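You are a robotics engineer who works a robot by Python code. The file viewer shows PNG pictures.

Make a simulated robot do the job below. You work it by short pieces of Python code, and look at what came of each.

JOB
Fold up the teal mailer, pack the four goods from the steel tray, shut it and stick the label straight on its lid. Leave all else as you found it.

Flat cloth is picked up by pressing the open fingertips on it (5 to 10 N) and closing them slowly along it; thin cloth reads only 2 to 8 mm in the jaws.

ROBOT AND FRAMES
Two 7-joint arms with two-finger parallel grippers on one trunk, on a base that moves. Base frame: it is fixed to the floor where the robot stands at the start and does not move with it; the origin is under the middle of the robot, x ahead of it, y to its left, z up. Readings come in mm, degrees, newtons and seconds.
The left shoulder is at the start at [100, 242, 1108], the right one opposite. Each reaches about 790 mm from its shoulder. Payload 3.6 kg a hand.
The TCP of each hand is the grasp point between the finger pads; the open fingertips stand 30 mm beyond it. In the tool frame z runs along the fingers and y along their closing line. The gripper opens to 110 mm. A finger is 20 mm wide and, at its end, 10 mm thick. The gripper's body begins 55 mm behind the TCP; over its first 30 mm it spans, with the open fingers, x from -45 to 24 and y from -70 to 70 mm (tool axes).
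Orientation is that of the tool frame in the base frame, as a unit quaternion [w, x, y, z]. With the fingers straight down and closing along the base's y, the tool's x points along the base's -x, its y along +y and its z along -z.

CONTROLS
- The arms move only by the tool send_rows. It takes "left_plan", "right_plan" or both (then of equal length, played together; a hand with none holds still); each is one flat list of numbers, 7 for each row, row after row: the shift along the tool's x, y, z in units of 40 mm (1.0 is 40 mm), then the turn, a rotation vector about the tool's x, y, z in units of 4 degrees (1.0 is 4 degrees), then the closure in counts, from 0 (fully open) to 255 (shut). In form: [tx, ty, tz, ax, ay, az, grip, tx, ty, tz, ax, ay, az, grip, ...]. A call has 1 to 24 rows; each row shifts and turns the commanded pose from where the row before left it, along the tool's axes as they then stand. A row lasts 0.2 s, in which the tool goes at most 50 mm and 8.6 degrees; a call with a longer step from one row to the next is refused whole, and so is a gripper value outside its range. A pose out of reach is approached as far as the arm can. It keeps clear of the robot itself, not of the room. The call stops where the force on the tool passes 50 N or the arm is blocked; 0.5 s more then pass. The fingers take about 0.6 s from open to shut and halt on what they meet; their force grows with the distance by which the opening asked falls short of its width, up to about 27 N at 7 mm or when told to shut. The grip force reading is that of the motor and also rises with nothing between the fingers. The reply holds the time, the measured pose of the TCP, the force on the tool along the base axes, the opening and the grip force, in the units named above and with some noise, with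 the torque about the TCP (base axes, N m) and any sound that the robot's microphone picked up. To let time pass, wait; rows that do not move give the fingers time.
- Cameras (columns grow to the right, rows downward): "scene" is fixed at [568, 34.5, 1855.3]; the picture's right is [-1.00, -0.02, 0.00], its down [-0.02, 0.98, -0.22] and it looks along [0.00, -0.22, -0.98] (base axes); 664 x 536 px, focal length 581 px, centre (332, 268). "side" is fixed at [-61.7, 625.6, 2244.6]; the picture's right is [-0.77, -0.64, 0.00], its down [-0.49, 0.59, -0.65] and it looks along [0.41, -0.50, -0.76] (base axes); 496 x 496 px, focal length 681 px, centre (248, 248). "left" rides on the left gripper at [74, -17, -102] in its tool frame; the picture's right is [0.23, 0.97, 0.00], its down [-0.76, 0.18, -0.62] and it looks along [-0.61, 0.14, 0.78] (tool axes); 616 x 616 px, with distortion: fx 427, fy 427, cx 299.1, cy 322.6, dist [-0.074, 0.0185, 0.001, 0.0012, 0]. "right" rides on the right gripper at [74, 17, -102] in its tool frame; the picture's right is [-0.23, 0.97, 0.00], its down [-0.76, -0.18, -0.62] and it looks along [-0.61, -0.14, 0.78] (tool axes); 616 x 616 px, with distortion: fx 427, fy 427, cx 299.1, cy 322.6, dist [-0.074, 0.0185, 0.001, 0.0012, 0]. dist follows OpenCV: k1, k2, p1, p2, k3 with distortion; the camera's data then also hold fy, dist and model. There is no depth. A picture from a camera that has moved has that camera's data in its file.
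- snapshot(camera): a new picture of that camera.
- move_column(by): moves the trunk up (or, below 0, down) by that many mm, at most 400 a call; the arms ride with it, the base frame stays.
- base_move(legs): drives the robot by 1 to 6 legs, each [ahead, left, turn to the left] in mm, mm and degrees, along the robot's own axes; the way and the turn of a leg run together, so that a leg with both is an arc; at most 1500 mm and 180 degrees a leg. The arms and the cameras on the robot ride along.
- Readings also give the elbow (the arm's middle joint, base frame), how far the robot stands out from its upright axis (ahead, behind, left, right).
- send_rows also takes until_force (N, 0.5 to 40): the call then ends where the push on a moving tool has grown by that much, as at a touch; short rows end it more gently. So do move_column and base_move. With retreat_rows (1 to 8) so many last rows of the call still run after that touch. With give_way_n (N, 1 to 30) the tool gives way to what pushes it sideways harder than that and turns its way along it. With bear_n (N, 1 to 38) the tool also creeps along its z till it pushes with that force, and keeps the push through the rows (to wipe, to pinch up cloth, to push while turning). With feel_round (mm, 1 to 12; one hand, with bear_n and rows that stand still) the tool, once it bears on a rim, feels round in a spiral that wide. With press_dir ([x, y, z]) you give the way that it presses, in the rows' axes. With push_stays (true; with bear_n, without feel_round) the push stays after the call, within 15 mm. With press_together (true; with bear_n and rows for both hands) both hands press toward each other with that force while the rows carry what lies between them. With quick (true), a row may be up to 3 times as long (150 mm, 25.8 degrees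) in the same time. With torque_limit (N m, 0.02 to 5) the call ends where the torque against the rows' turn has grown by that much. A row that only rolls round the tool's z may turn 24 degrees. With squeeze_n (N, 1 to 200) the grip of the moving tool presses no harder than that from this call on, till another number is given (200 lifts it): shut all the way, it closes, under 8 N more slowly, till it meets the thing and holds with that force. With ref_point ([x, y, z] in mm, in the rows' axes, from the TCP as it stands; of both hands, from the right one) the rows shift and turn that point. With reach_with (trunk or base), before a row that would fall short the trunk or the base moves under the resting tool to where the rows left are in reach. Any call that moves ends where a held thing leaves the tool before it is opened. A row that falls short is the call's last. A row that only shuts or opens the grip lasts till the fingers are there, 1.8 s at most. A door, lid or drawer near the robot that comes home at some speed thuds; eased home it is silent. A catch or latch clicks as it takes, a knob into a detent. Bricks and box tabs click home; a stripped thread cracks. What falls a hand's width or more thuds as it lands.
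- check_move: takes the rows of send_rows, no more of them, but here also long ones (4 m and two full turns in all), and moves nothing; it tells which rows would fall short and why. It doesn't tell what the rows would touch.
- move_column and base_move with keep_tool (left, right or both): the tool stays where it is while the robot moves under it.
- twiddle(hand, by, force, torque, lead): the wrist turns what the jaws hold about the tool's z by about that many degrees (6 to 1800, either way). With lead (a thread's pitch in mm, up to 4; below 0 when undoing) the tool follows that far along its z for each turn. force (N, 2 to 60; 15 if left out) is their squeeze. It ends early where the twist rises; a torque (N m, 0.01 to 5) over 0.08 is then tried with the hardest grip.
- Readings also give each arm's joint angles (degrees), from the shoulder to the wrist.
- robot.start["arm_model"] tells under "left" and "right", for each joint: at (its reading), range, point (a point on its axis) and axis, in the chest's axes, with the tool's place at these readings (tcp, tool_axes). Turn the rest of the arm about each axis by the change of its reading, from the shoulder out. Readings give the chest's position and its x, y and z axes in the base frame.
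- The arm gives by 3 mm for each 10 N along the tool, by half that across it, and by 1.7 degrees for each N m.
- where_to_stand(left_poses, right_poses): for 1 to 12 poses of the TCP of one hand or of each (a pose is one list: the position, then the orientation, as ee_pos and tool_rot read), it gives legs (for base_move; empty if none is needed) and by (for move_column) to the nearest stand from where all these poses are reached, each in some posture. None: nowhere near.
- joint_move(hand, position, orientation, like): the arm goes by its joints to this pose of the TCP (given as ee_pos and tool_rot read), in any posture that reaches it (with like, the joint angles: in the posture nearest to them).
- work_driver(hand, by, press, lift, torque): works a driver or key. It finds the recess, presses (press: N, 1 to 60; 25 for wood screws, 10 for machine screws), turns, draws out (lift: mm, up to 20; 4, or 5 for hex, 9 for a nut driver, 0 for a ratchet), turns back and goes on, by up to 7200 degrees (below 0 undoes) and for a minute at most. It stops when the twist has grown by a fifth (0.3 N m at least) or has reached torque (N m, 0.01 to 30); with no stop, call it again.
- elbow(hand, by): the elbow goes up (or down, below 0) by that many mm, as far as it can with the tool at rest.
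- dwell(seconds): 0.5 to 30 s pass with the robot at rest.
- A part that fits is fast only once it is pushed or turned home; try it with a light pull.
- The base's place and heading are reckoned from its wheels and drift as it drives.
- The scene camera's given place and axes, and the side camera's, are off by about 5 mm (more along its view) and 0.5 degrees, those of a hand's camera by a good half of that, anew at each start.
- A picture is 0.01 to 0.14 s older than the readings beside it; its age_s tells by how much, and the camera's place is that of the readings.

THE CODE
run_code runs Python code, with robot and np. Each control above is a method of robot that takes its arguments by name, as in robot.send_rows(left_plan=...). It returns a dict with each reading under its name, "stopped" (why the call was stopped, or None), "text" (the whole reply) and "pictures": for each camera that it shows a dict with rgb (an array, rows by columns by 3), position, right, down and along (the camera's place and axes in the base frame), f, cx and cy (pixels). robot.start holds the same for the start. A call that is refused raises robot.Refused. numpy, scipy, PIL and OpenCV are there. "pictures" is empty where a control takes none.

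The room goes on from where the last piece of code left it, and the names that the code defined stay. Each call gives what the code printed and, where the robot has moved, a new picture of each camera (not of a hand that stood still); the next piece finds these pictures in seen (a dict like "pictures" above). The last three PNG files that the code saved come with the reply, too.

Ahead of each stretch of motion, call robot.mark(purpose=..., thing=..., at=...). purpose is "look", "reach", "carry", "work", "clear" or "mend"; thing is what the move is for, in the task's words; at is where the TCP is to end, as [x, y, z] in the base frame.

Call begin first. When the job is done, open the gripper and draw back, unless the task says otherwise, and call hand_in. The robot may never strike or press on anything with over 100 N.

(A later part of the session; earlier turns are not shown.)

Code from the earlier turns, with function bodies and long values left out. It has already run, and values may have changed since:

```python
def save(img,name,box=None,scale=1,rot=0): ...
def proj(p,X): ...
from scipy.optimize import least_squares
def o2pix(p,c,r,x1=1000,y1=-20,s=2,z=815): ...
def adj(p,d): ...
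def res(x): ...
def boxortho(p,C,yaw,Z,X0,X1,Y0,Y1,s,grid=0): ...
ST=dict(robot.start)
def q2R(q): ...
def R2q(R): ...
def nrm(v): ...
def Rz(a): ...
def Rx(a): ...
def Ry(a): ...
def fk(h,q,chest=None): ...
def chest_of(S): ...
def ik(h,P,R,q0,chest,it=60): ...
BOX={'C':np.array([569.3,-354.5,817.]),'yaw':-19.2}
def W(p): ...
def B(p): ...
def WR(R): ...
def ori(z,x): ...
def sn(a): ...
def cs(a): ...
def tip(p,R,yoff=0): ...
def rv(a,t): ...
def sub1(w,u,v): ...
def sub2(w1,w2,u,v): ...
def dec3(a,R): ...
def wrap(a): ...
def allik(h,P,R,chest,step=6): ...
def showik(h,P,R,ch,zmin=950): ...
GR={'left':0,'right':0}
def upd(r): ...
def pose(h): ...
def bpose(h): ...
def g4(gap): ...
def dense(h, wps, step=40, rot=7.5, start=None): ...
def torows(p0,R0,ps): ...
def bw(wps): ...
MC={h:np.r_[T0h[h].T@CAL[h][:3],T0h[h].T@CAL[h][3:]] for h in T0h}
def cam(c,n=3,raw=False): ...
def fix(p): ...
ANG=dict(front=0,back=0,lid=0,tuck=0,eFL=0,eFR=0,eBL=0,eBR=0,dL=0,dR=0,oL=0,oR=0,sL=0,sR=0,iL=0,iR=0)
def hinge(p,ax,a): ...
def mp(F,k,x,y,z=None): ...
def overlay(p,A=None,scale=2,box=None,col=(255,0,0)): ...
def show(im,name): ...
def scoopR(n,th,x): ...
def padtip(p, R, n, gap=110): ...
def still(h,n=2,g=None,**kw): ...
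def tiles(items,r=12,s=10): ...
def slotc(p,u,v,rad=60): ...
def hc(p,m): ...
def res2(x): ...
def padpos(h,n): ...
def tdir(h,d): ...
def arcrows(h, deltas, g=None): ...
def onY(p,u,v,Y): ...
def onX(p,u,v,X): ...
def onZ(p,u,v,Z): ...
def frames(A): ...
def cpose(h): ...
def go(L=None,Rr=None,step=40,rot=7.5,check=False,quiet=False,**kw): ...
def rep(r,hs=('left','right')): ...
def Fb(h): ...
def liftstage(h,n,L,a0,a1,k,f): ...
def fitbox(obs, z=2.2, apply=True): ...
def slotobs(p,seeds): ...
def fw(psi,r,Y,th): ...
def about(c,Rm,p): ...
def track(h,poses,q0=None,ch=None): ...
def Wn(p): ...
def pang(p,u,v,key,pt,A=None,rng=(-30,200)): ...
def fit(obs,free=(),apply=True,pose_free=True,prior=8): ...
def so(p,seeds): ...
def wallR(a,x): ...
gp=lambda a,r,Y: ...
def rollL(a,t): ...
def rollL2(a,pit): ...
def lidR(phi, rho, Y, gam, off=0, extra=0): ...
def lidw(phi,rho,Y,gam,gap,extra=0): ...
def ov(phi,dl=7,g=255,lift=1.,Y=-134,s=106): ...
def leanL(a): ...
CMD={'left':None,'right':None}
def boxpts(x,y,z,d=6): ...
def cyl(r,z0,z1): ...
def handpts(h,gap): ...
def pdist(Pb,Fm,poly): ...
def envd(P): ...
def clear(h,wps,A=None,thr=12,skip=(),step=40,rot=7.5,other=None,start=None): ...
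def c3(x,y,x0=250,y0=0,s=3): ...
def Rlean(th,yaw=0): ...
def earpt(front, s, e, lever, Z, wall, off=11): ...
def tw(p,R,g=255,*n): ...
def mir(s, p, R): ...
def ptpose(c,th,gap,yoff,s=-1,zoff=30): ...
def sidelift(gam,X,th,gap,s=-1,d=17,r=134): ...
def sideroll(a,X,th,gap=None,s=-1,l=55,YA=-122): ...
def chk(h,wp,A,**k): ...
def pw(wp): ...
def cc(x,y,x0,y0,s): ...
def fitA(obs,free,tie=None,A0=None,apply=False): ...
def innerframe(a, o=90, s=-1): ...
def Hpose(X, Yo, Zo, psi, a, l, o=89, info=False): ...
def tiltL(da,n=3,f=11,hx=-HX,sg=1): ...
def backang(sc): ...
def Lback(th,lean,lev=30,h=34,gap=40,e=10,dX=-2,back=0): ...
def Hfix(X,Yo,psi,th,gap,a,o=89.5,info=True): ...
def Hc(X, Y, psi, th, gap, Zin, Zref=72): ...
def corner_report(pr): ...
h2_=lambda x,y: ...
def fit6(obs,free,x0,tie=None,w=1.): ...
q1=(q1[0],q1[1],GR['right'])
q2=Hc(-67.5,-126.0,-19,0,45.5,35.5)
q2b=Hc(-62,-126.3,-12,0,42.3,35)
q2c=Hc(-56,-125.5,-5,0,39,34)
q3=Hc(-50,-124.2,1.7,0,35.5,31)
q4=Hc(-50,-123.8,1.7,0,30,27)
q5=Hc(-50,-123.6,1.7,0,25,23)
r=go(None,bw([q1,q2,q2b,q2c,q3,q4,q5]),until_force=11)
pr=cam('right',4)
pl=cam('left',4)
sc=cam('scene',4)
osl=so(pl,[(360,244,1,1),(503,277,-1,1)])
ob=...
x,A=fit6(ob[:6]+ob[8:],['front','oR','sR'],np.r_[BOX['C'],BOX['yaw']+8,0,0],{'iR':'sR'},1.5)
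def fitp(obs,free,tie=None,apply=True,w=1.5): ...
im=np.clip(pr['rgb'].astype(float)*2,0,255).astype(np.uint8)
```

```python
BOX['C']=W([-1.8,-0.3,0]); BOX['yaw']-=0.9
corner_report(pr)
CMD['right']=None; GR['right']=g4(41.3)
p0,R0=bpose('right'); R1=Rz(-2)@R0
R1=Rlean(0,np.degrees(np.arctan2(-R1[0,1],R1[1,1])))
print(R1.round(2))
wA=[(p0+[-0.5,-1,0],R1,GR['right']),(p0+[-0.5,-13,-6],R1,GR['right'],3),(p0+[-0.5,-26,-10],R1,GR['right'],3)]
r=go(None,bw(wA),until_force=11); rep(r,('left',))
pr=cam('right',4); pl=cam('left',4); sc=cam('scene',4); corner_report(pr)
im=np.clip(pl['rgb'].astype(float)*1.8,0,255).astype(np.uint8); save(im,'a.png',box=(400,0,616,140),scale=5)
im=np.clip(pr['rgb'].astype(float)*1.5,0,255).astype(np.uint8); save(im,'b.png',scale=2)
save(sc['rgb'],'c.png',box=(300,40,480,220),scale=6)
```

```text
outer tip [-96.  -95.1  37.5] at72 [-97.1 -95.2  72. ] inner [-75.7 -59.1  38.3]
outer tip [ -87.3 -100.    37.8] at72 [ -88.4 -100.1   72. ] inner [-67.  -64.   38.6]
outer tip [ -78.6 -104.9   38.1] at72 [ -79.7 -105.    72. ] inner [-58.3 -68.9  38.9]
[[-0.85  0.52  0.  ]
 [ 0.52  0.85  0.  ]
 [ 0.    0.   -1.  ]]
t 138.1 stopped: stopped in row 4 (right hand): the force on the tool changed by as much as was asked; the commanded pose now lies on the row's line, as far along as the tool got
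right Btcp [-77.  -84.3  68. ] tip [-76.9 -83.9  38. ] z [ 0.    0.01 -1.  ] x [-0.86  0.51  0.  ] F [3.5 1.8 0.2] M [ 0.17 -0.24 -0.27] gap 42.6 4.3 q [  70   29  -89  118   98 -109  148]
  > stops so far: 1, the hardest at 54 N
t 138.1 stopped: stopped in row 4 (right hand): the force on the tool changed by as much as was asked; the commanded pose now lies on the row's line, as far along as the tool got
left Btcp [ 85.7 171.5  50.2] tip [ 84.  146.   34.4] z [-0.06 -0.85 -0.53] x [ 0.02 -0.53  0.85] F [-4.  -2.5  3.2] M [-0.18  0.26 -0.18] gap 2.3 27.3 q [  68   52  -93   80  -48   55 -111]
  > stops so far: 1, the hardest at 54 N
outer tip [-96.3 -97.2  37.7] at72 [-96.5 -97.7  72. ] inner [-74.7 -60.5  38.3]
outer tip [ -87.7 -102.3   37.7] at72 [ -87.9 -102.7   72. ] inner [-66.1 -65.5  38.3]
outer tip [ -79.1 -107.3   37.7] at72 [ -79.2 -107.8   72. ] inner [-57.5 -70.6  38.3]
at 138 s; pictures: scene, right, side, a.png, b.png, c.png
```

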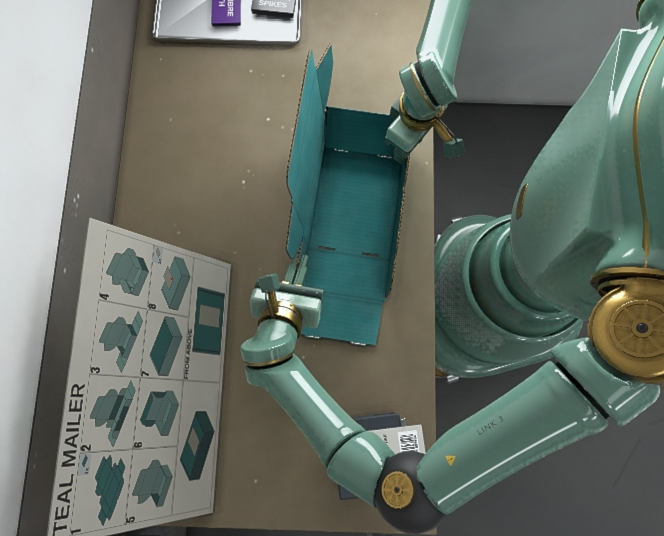

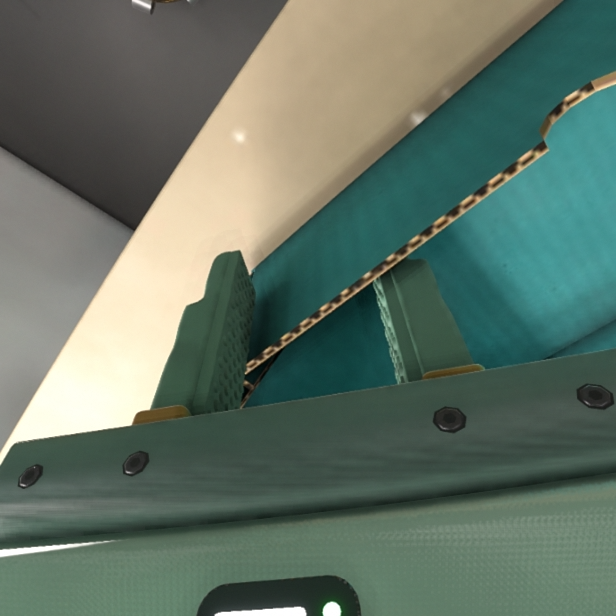

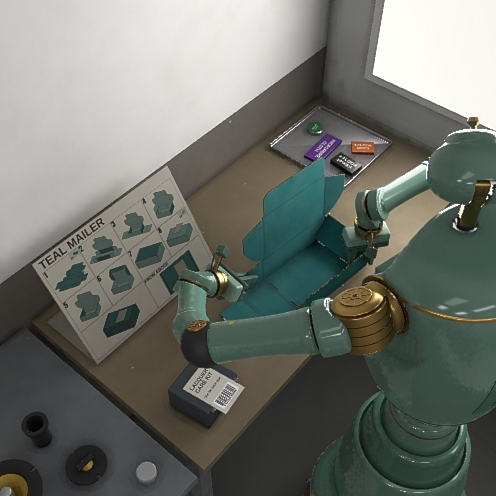

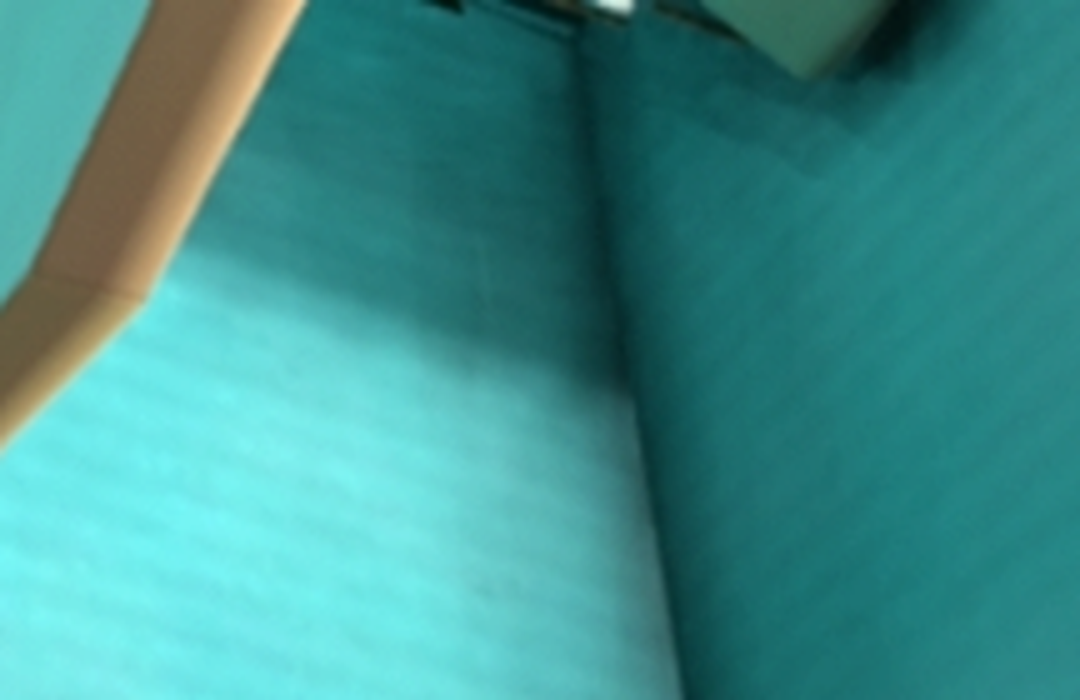

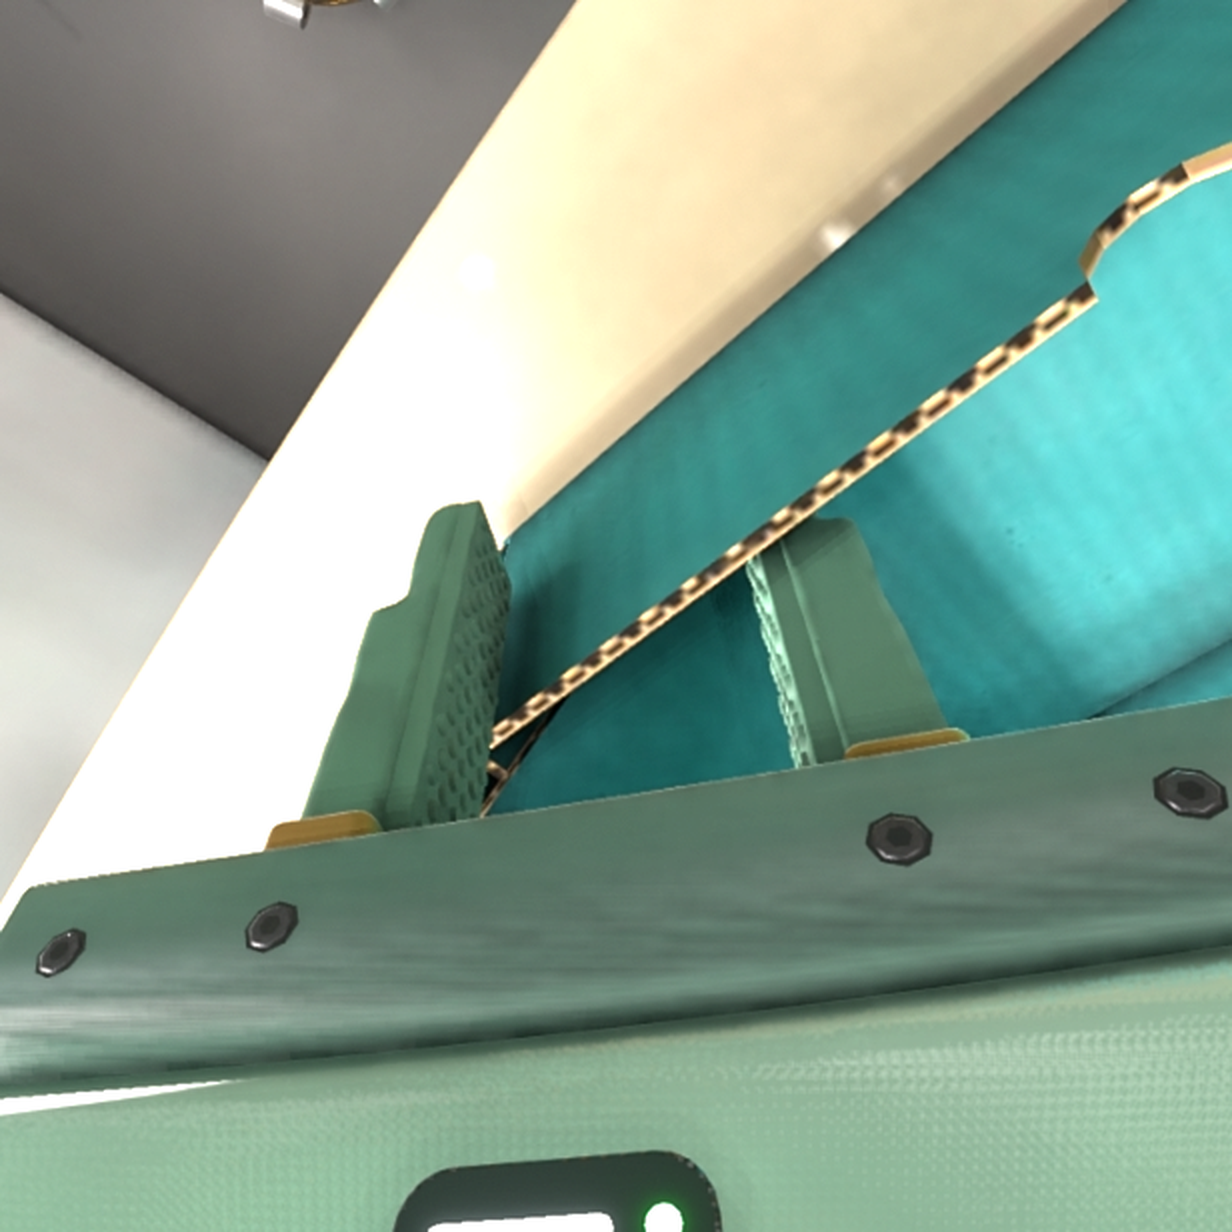

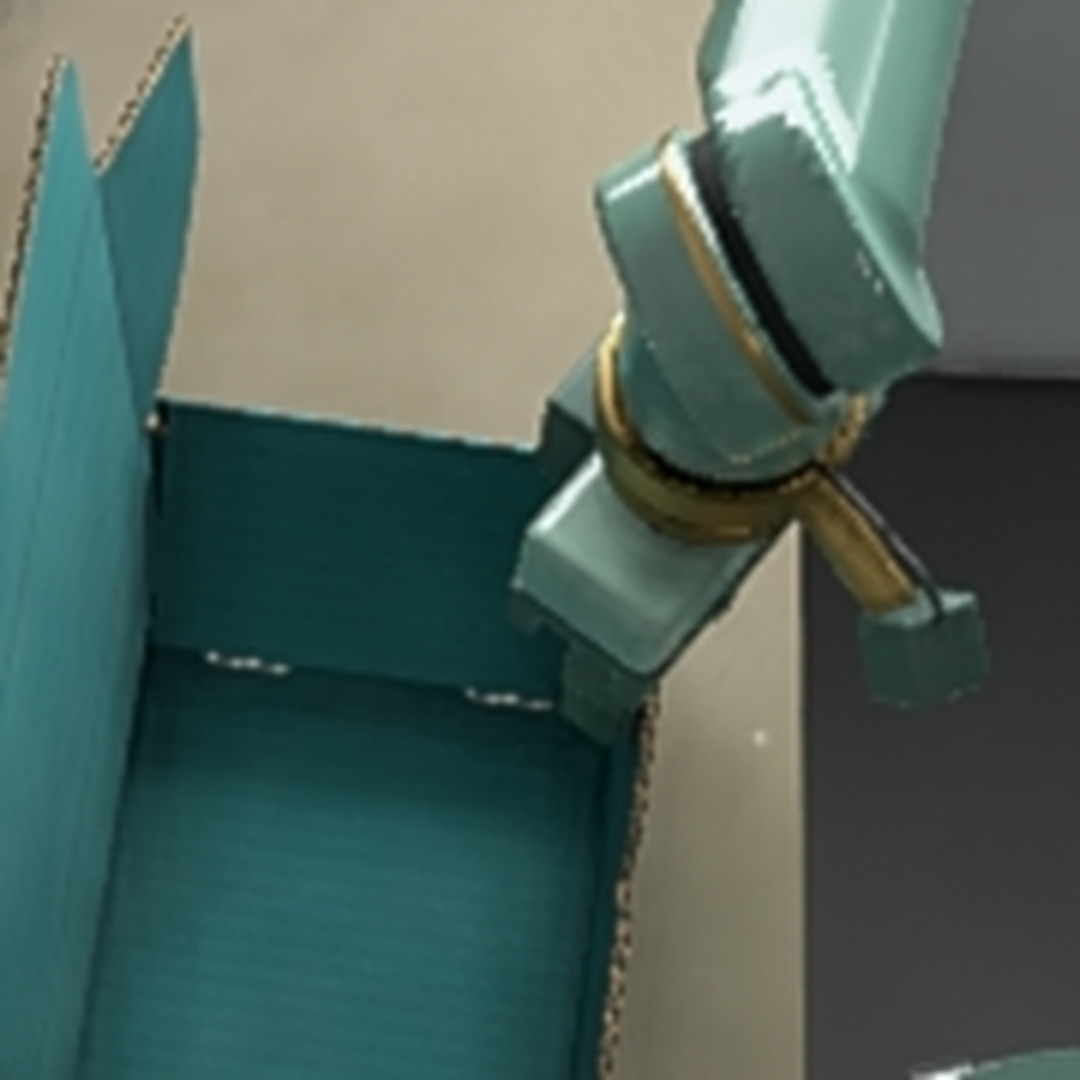

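```python
def Hi(X,Y,Z,psi,gap,th=0):
    R=Rlean(th,psi); return np.array([X,Y,Z])-R@np.array([0,gap/2,30.]),R,g4(gap)
CMD['right']=None; GR['right']=g4(42.6)
wB=[Hi(-66.6,-66.2,37.5,-30.6,73)+(5,),Hi(-64,-68.5,37,-15,73)+(2,),Hi(-62.5,-70,36.5,0,68)+(2,)]
r=go(None,bw(wB)); rep(r,('left',))
pr=cam('right',4); pl=cam('left',4); sc=cam('scene',4); corner_report(pr)
save(pl['rgb'],'a.png',scale=2)
im=np.clip(pr['rgb'].astype(float)*1.5,0,255).astype(np.uint8); save(im,'b.png',scale=2)
save(sc['rgb'],'c.png',box=(300,40,480,220),scale=6)
```

```text
t 141.0 stopped: None
right Btcp [ -62.5 -103.5   66.3] tip [ -62.7 -103.4   36.3] z [-0.  0. -1.] x [-1. -0.  0.] F [ 5.1  5.8 -1. ] M [ 0.17 -0.11 -0.16] gap 69.1 2.7 q [  70   32  -87  116  100 -109  112]
  > stops so far: 1, the hardest at 54 N
t 141.0 stopped: None
left Btcp [ 84.1 170.   48.4] tip [ 82.3 144.4  32.8] z [-0.06 -0.85 -0.52] x [ 0.02 -0.52  0.85] F [-6.  -5.9  6.1] M [-0.3   0.38 -0.3 ] gap 2.3 27.1 q [  67   51  -92   80  -48   55 -112]
  > stops so far: 1, the hardest at 54 N
outer tip [ -72.6 -138.    36.3] at72 [ -72.5 -138.1   72. ] inner [-72.7 -68.9  36.4]
outer tip [ -62.6 -138.    36.2] at72 [ -62.5 -138.1   72. ] inner [-62.7 -68.9  36.4]
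outer tip [ -52.6 -138.    36.2] at72 [ -52.5 -138.    72. ] inner [-52.7 -68.9  36.3]
at 141 s; pictures: scene, right, side, a.png, b.png, c.png
```

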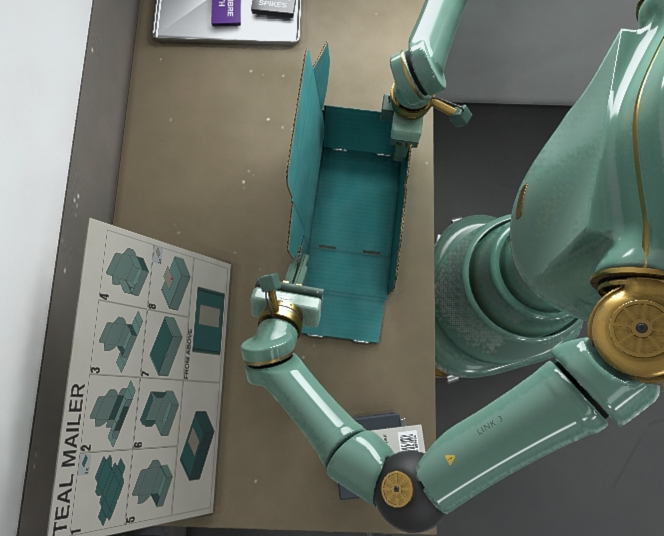

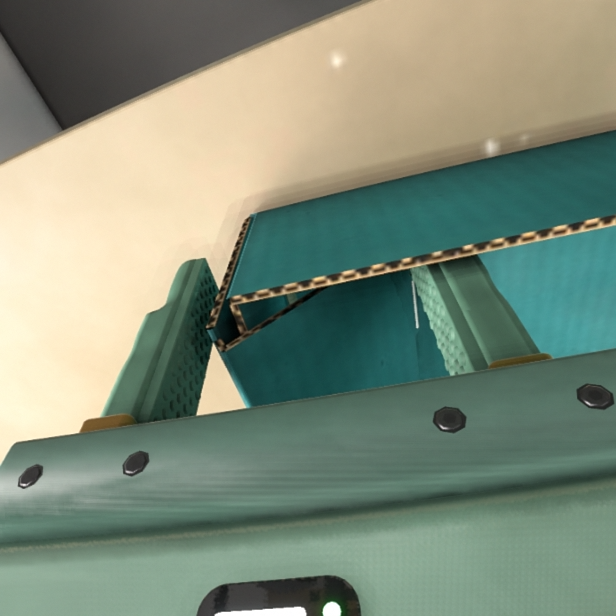

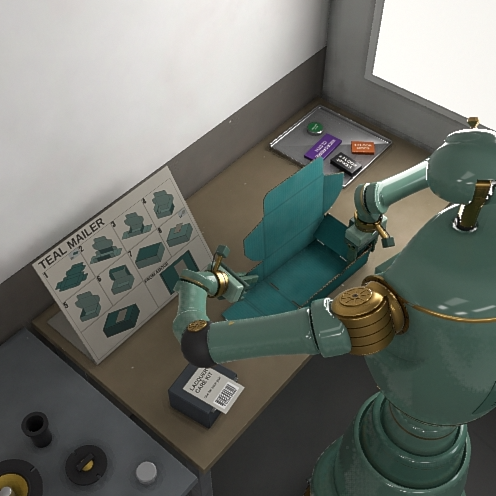

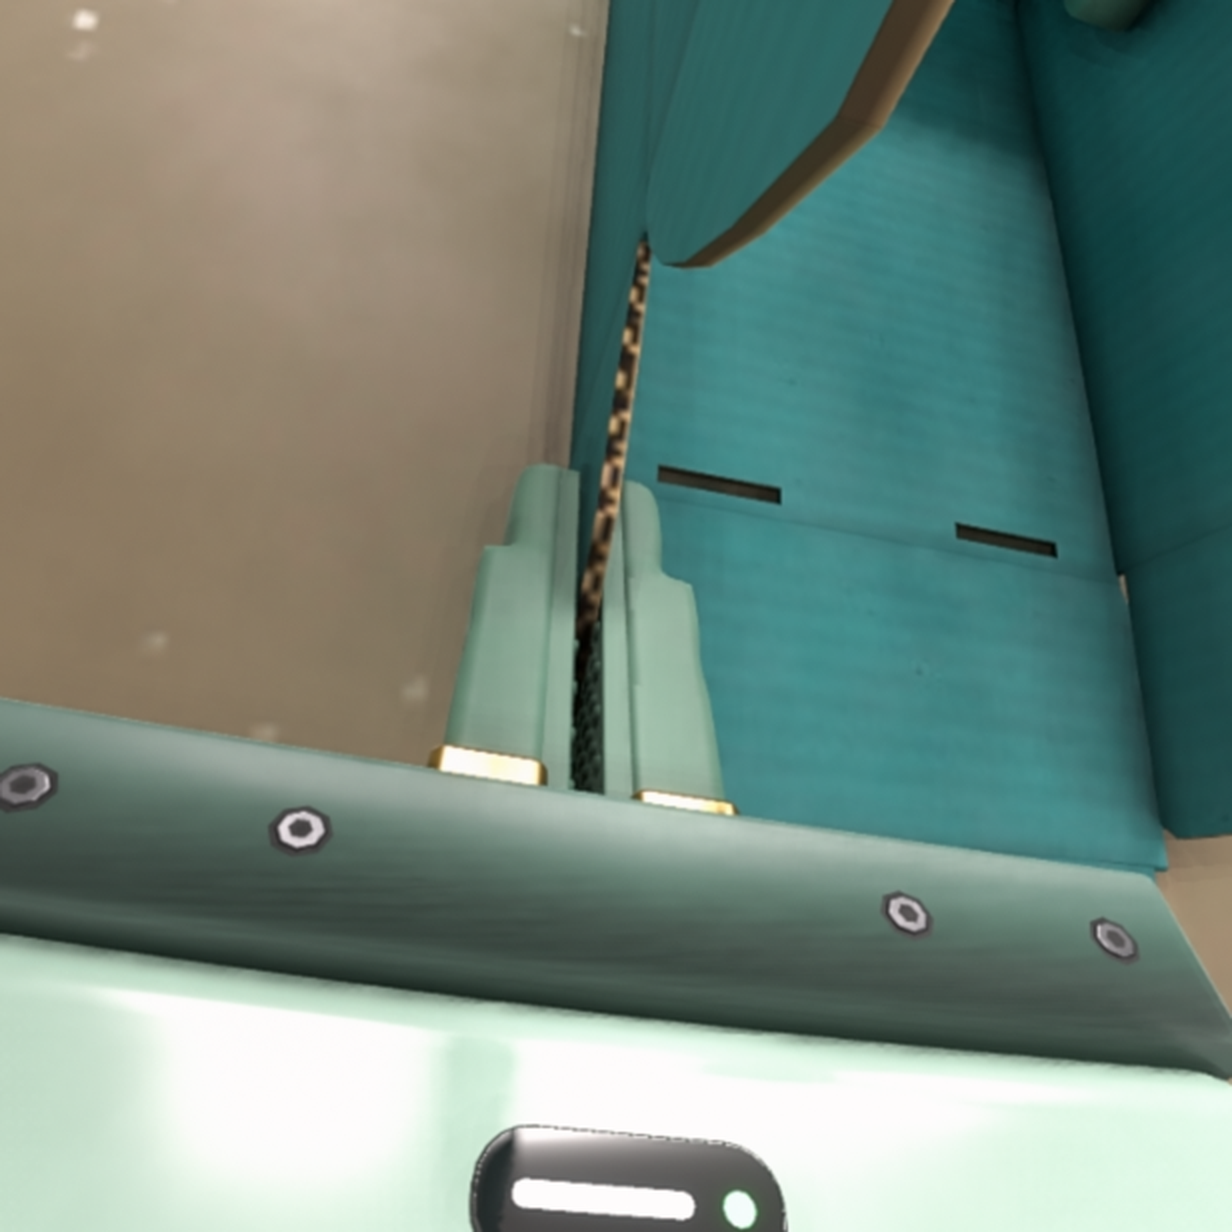

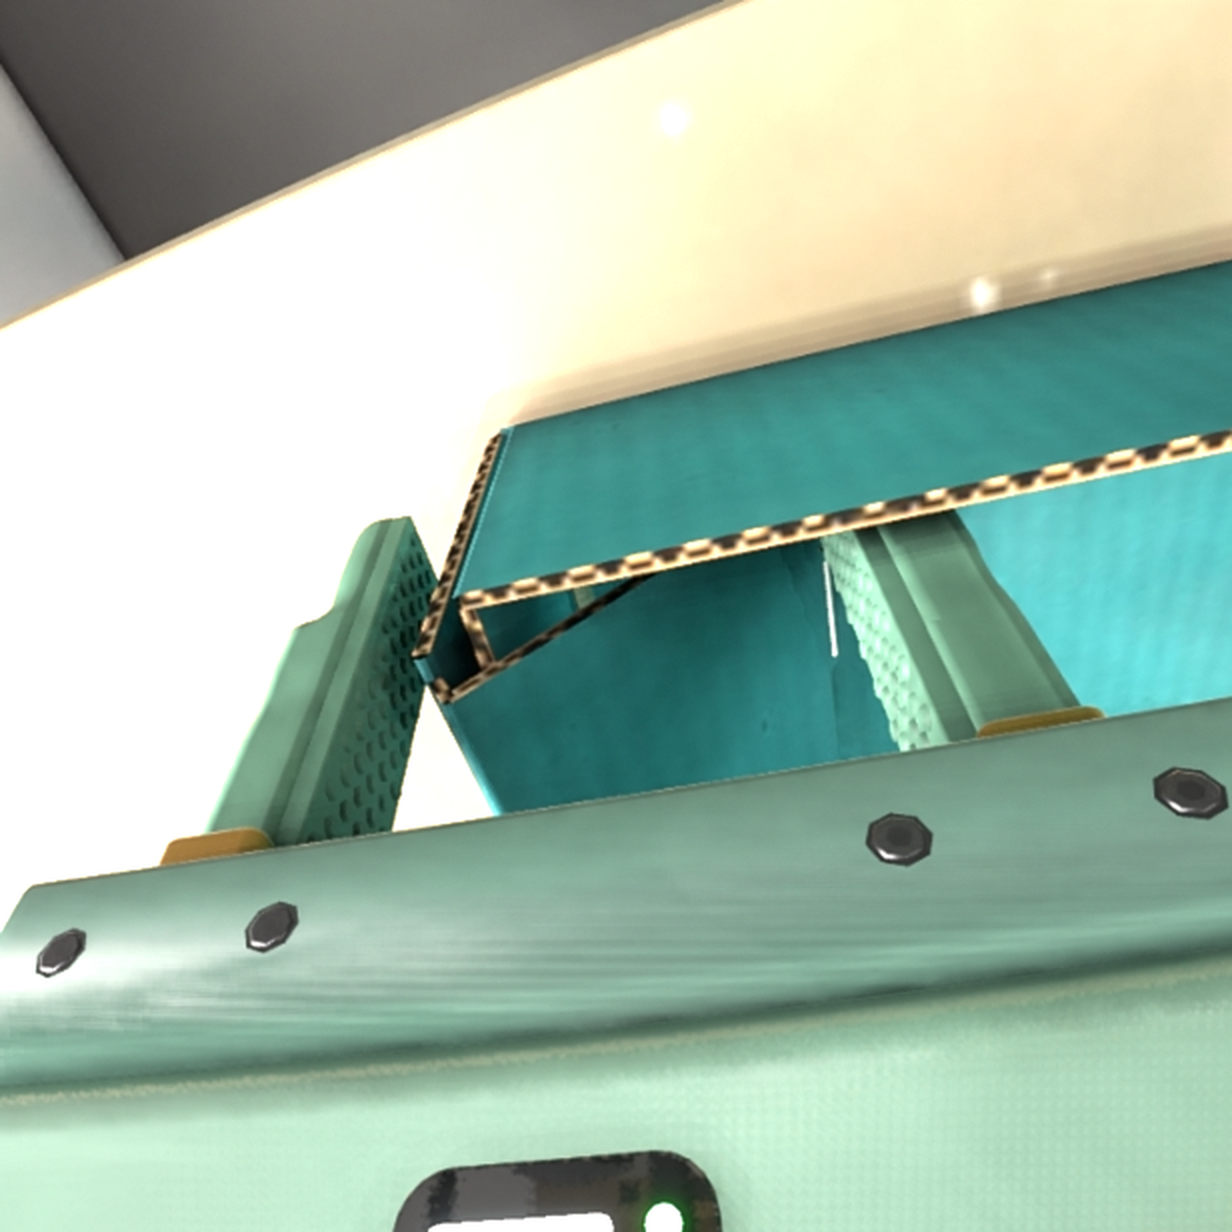

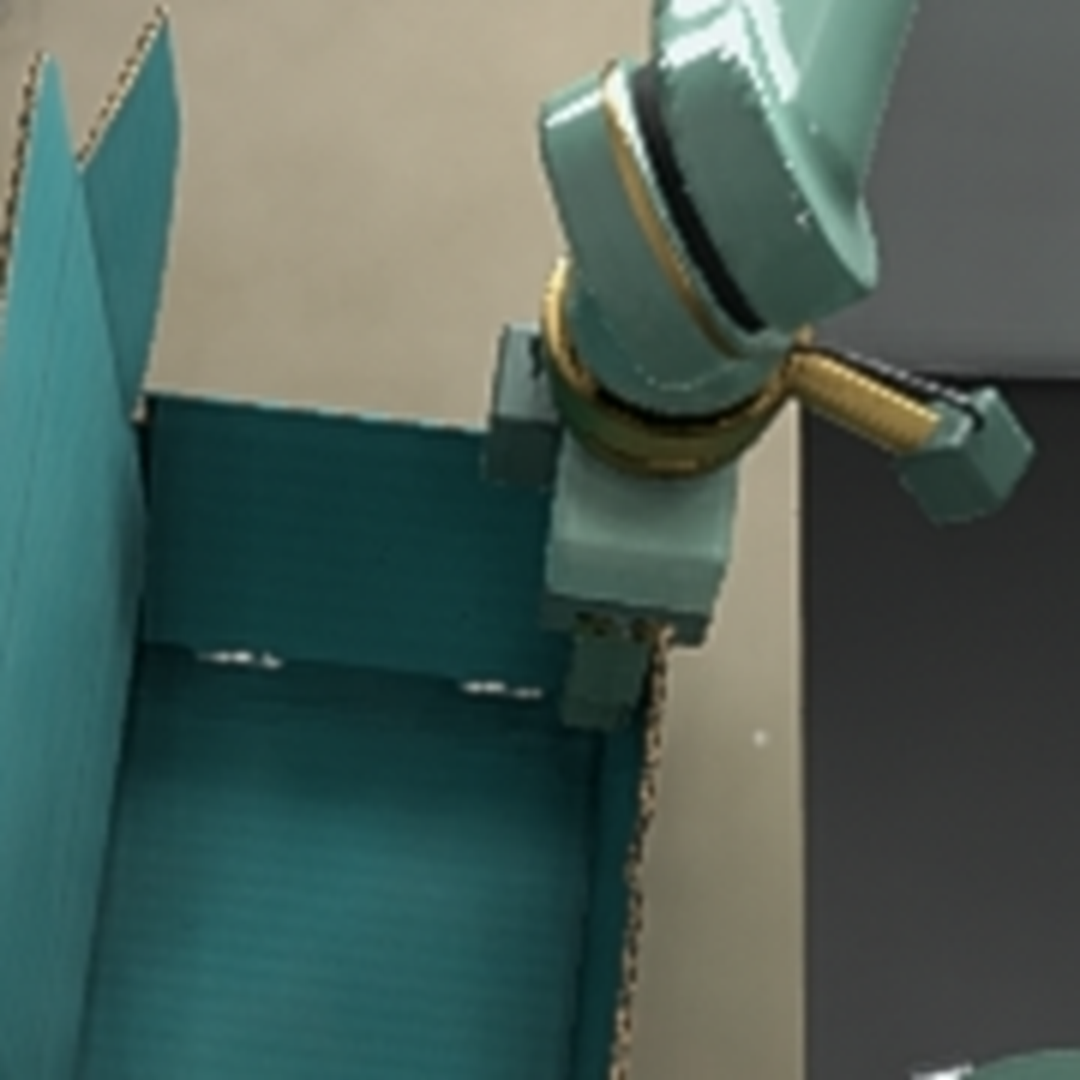

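```python
for nm,xy,Z in [('front top corner',(460,598),74),('front top far',(1232,433),74),('outer top corner',(413,657),74.5),('base corner',(500,432),0),('base far',(1232,261),0),('pad f',(410,518),36.3),('pad r',(438,590),36.3),('tab',(833,655),27),('tab',(825,565),27),('inner hinge',(447,702),77),('ear',(488,668),73)]:
    print(nm,onZ(pr,*h2_(*xy),Z).round(1))
```

```text
front top corner [ -77.  -123.4   74. ]
front top far [-80.  -24.5  74. ]
outer top corner [ -69.1 -133.1   74.5]
base corner [ -68.4 -127.7    0. ]
base far [-72.7  19.2   0. ]
pad f [ -71.3 -139.9   36.3]
pad r [ -55.5 -140.2   36.3]
tab [-14.9 -67.   27. ]
tab [-38.4 -67.2  27. ]
inner hinge [ -61.9 -130.1   77. ]
ear [ -63.6 -123.8   73. ]
at 141 s; pictures: none, as the robot has not moved
```

```python
def Hs(X,Yo,Yi,Z,psi=0):
    R=Rlean(0,psi); return np.array([X,(Yo+Yi)/2,Z+30.]),R,g4(Yi-Yo)
off=np.array([0,-0.7,0])
cs_=[Hs(-62,-131,-70.5,35.5,1),Hs(-61,-126,-73.5,33,1.7),Hs(-60.5,-125.3,-82,29,1.7),Hs(-60,-125,-92,25,1.7),Hs(-60,-125,-100,22,1.7)]
r=go(None,bw(cs_),until_force=16); rep(r,('left',))
pr=cam('right',4); pl=cam('left',4); sc=cam('scene',4); corner_report(pr)
save(pl['rgb'],'a.png',scale=1.5)
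im=np.clip(pr['rgb'].astype(float)*1.5,0,255).astype(np.uint8); save(im,'b.png',scale=2)
save(sc['rgb'],'c.png',box=(300,40,480,220),scale=6)
```

```text
t 142.7 stopped: stopped in row 5 (right hand): the force on the tool changed by as much as was asked; the commanded pose now lies on the row's line, as far along as the tool got
right Btcp [ -60.3 -107.5   60.3] tip [ -60.5 -107.2   30.3] z [-0.01  0.01 -1.  ] x [-1.   -0.02  0.01] F [-1.1 -4.9  4.5] M [ 0.35  0.15 -0.28] gap 31.2 22.8 q [  68   32  -86  115   98 -109  109]
  > stops so far: 1, the hardest at 54 N
t 142.7 stopped: stopped in row 5 (right hand): the force on the tool changed by as much as was asked; the commanded pose now lies on the row's line, as far along as the tool got
left Btcp [ 86.7 172.3  49.5] tip [ 85.2 146.9  33.6] z [-0.05 -0.85 -0.53] x [ 0.02 -0.53  0.85] F [-1.2  0.6  6.2] M [-0.08  0.13 -0.04] gap 2.2 26.8 q [  67   52  -92   80  -48   54 -111]
  > stops so far: 1, the hardest at 54 N
outer tip [ -70.1 -123.1   30.2] at72 [ -69.9 -123.4   72. ] inner [-70.9 -91.9  30.5]
outer tip [ -60.2 -122.8   30.2] at72 [ -59.9 -123.1   72. ] inner [-60.9 -91.6  30.4]
outer tip [ -50.2 -122.6   30.1] at72 [ -49.9 -122.9   72. ] inner [-50.9 -91.4  30.4]
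at 143 s; pictures: scene, right, left, side, a.png, b.png, c.png
```

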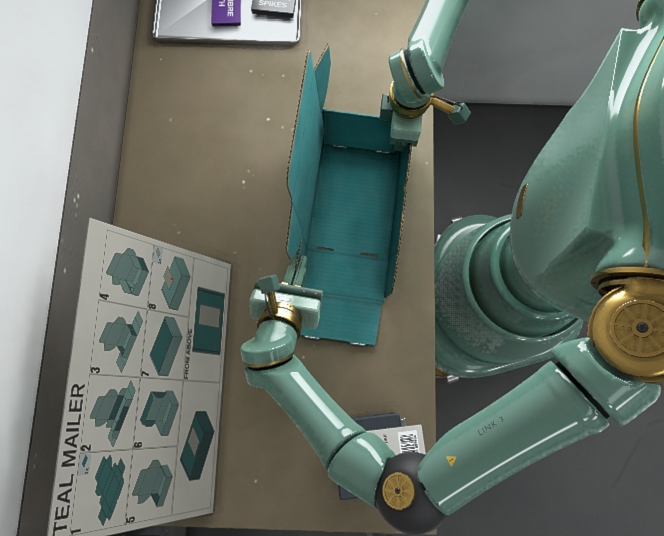

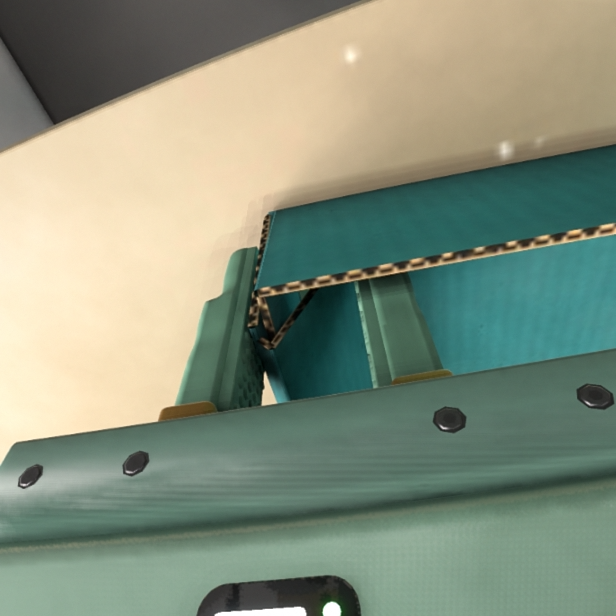

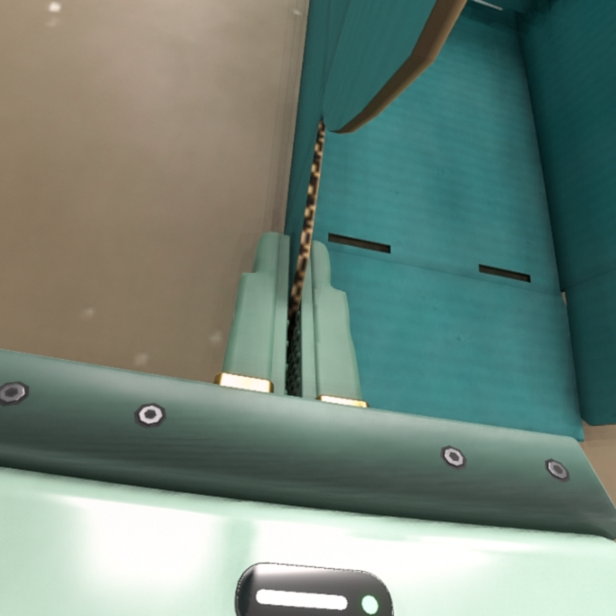

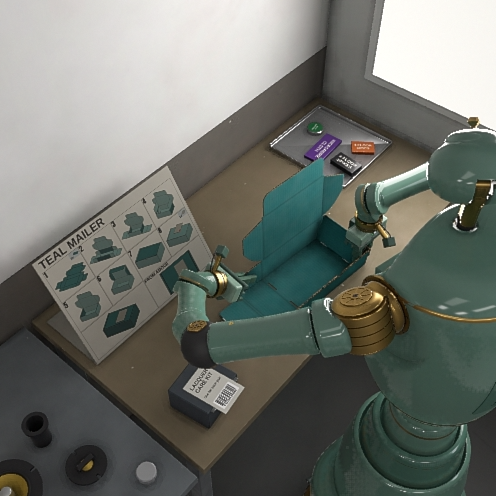

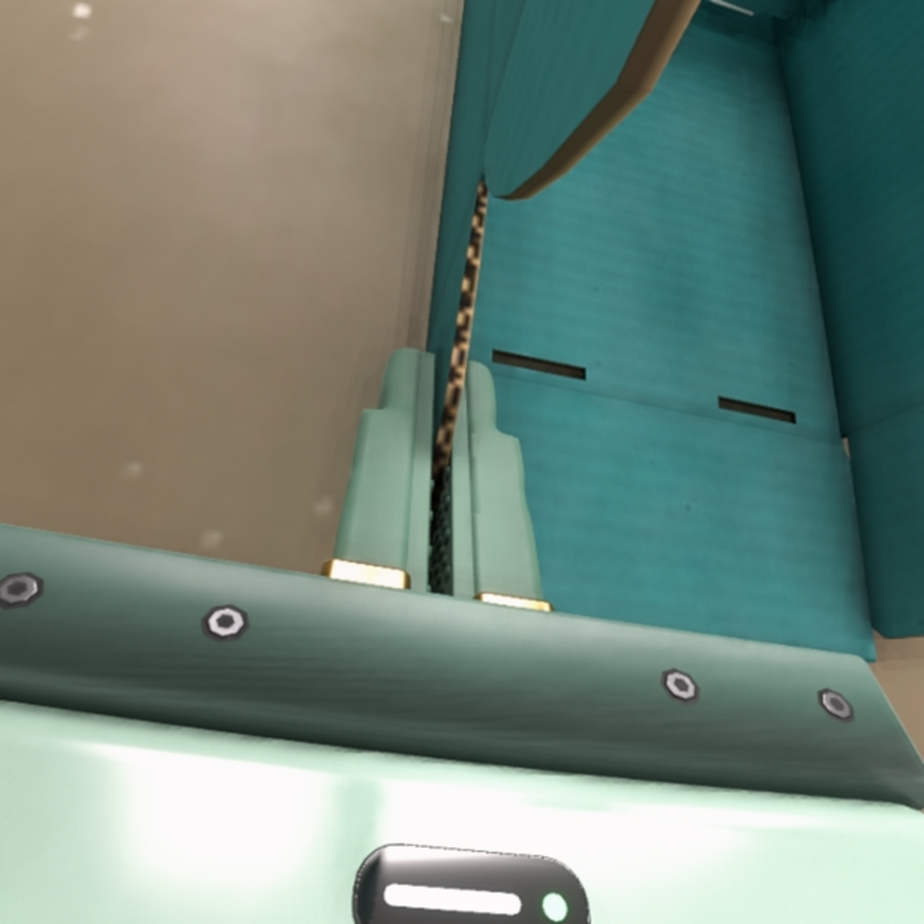

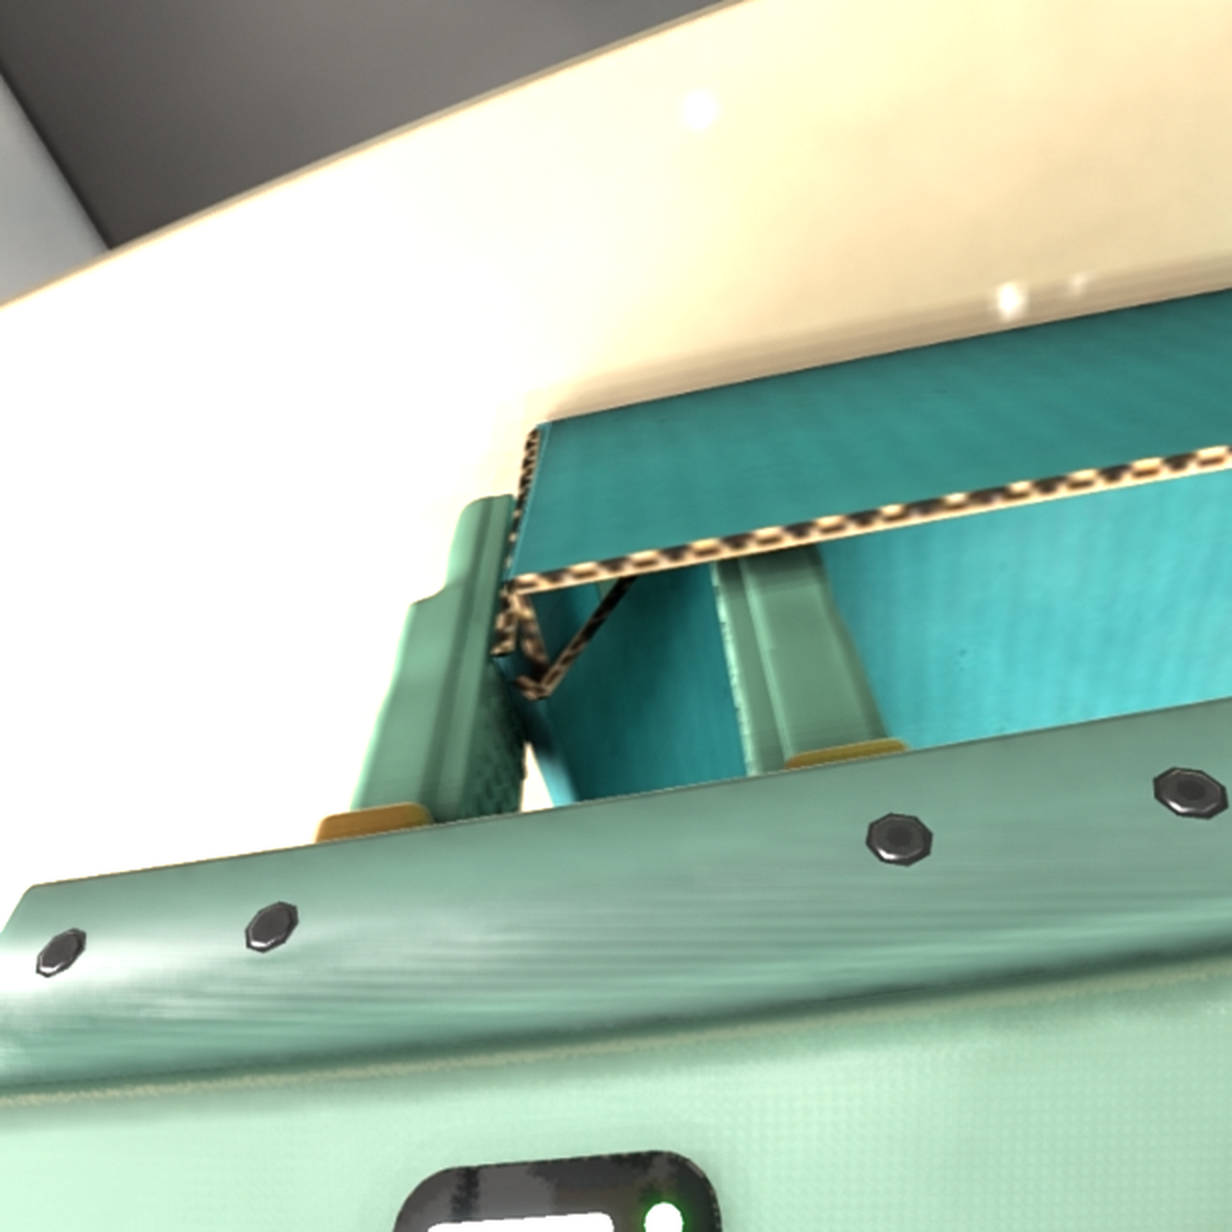

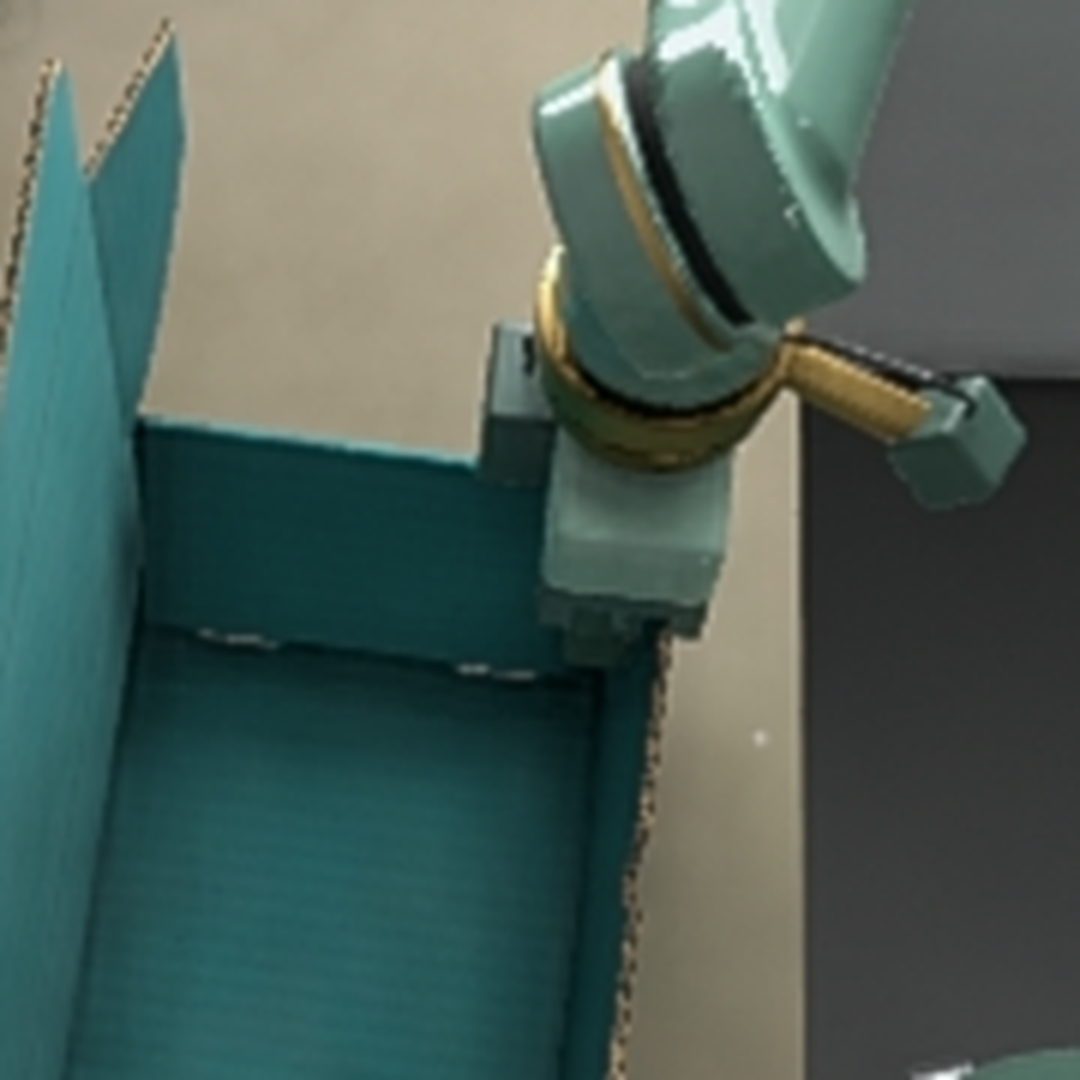

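```python
pr=cam('right',6)
im=np.clip(pr['rgb'].astype(float)*2.0,0,255).astype(np.uint8); save(im,'a.png',box=(225,270,335,380),scale=10)
for nm,xy,Z in [('front top corner',(505,578),73.5),('front top far',(1232,447),73.5),('outer top corner',(493,657),74.5),('base corner',(535,427),0),('base far',(1232,288),0),('inner hinge',(545,697),78),('ear',(540,668),74)]:
    print(nm,onZ(pr,*h2_(*xy),Z).round(1))
print(B(pr['position']))
sc=cam('scene',6); im=np.clip(sc['rgb'].astype(float)*1.8,0,255).astype(np.uint8); save(im,'b.png',box=(300,90,400,170),scale=11)
sd=cam('side',6); im=np.clip(sd['rgb'].astype(float)*1.8,0,255).astype(np.uint8); save(im,'c.png',box=(290,200,390,290),scale=10)
```

```text
front top corner [ -80.  -119.7   73.5]
front top far [-81.  -32.1  73.5]
outer top corner [ -68.8 -124.4   74.5]
base corner [ -68.1 -122.8    0. ]
base far [-70.6  13.4   0. ]
inner hinge [ -63.5 -118.4   78. ]
ear [ -65.3 -118.8   74. ]
[-136.14  -97.03  162.71]
at 143 s; pictures: a.png, b.png, c.png
```

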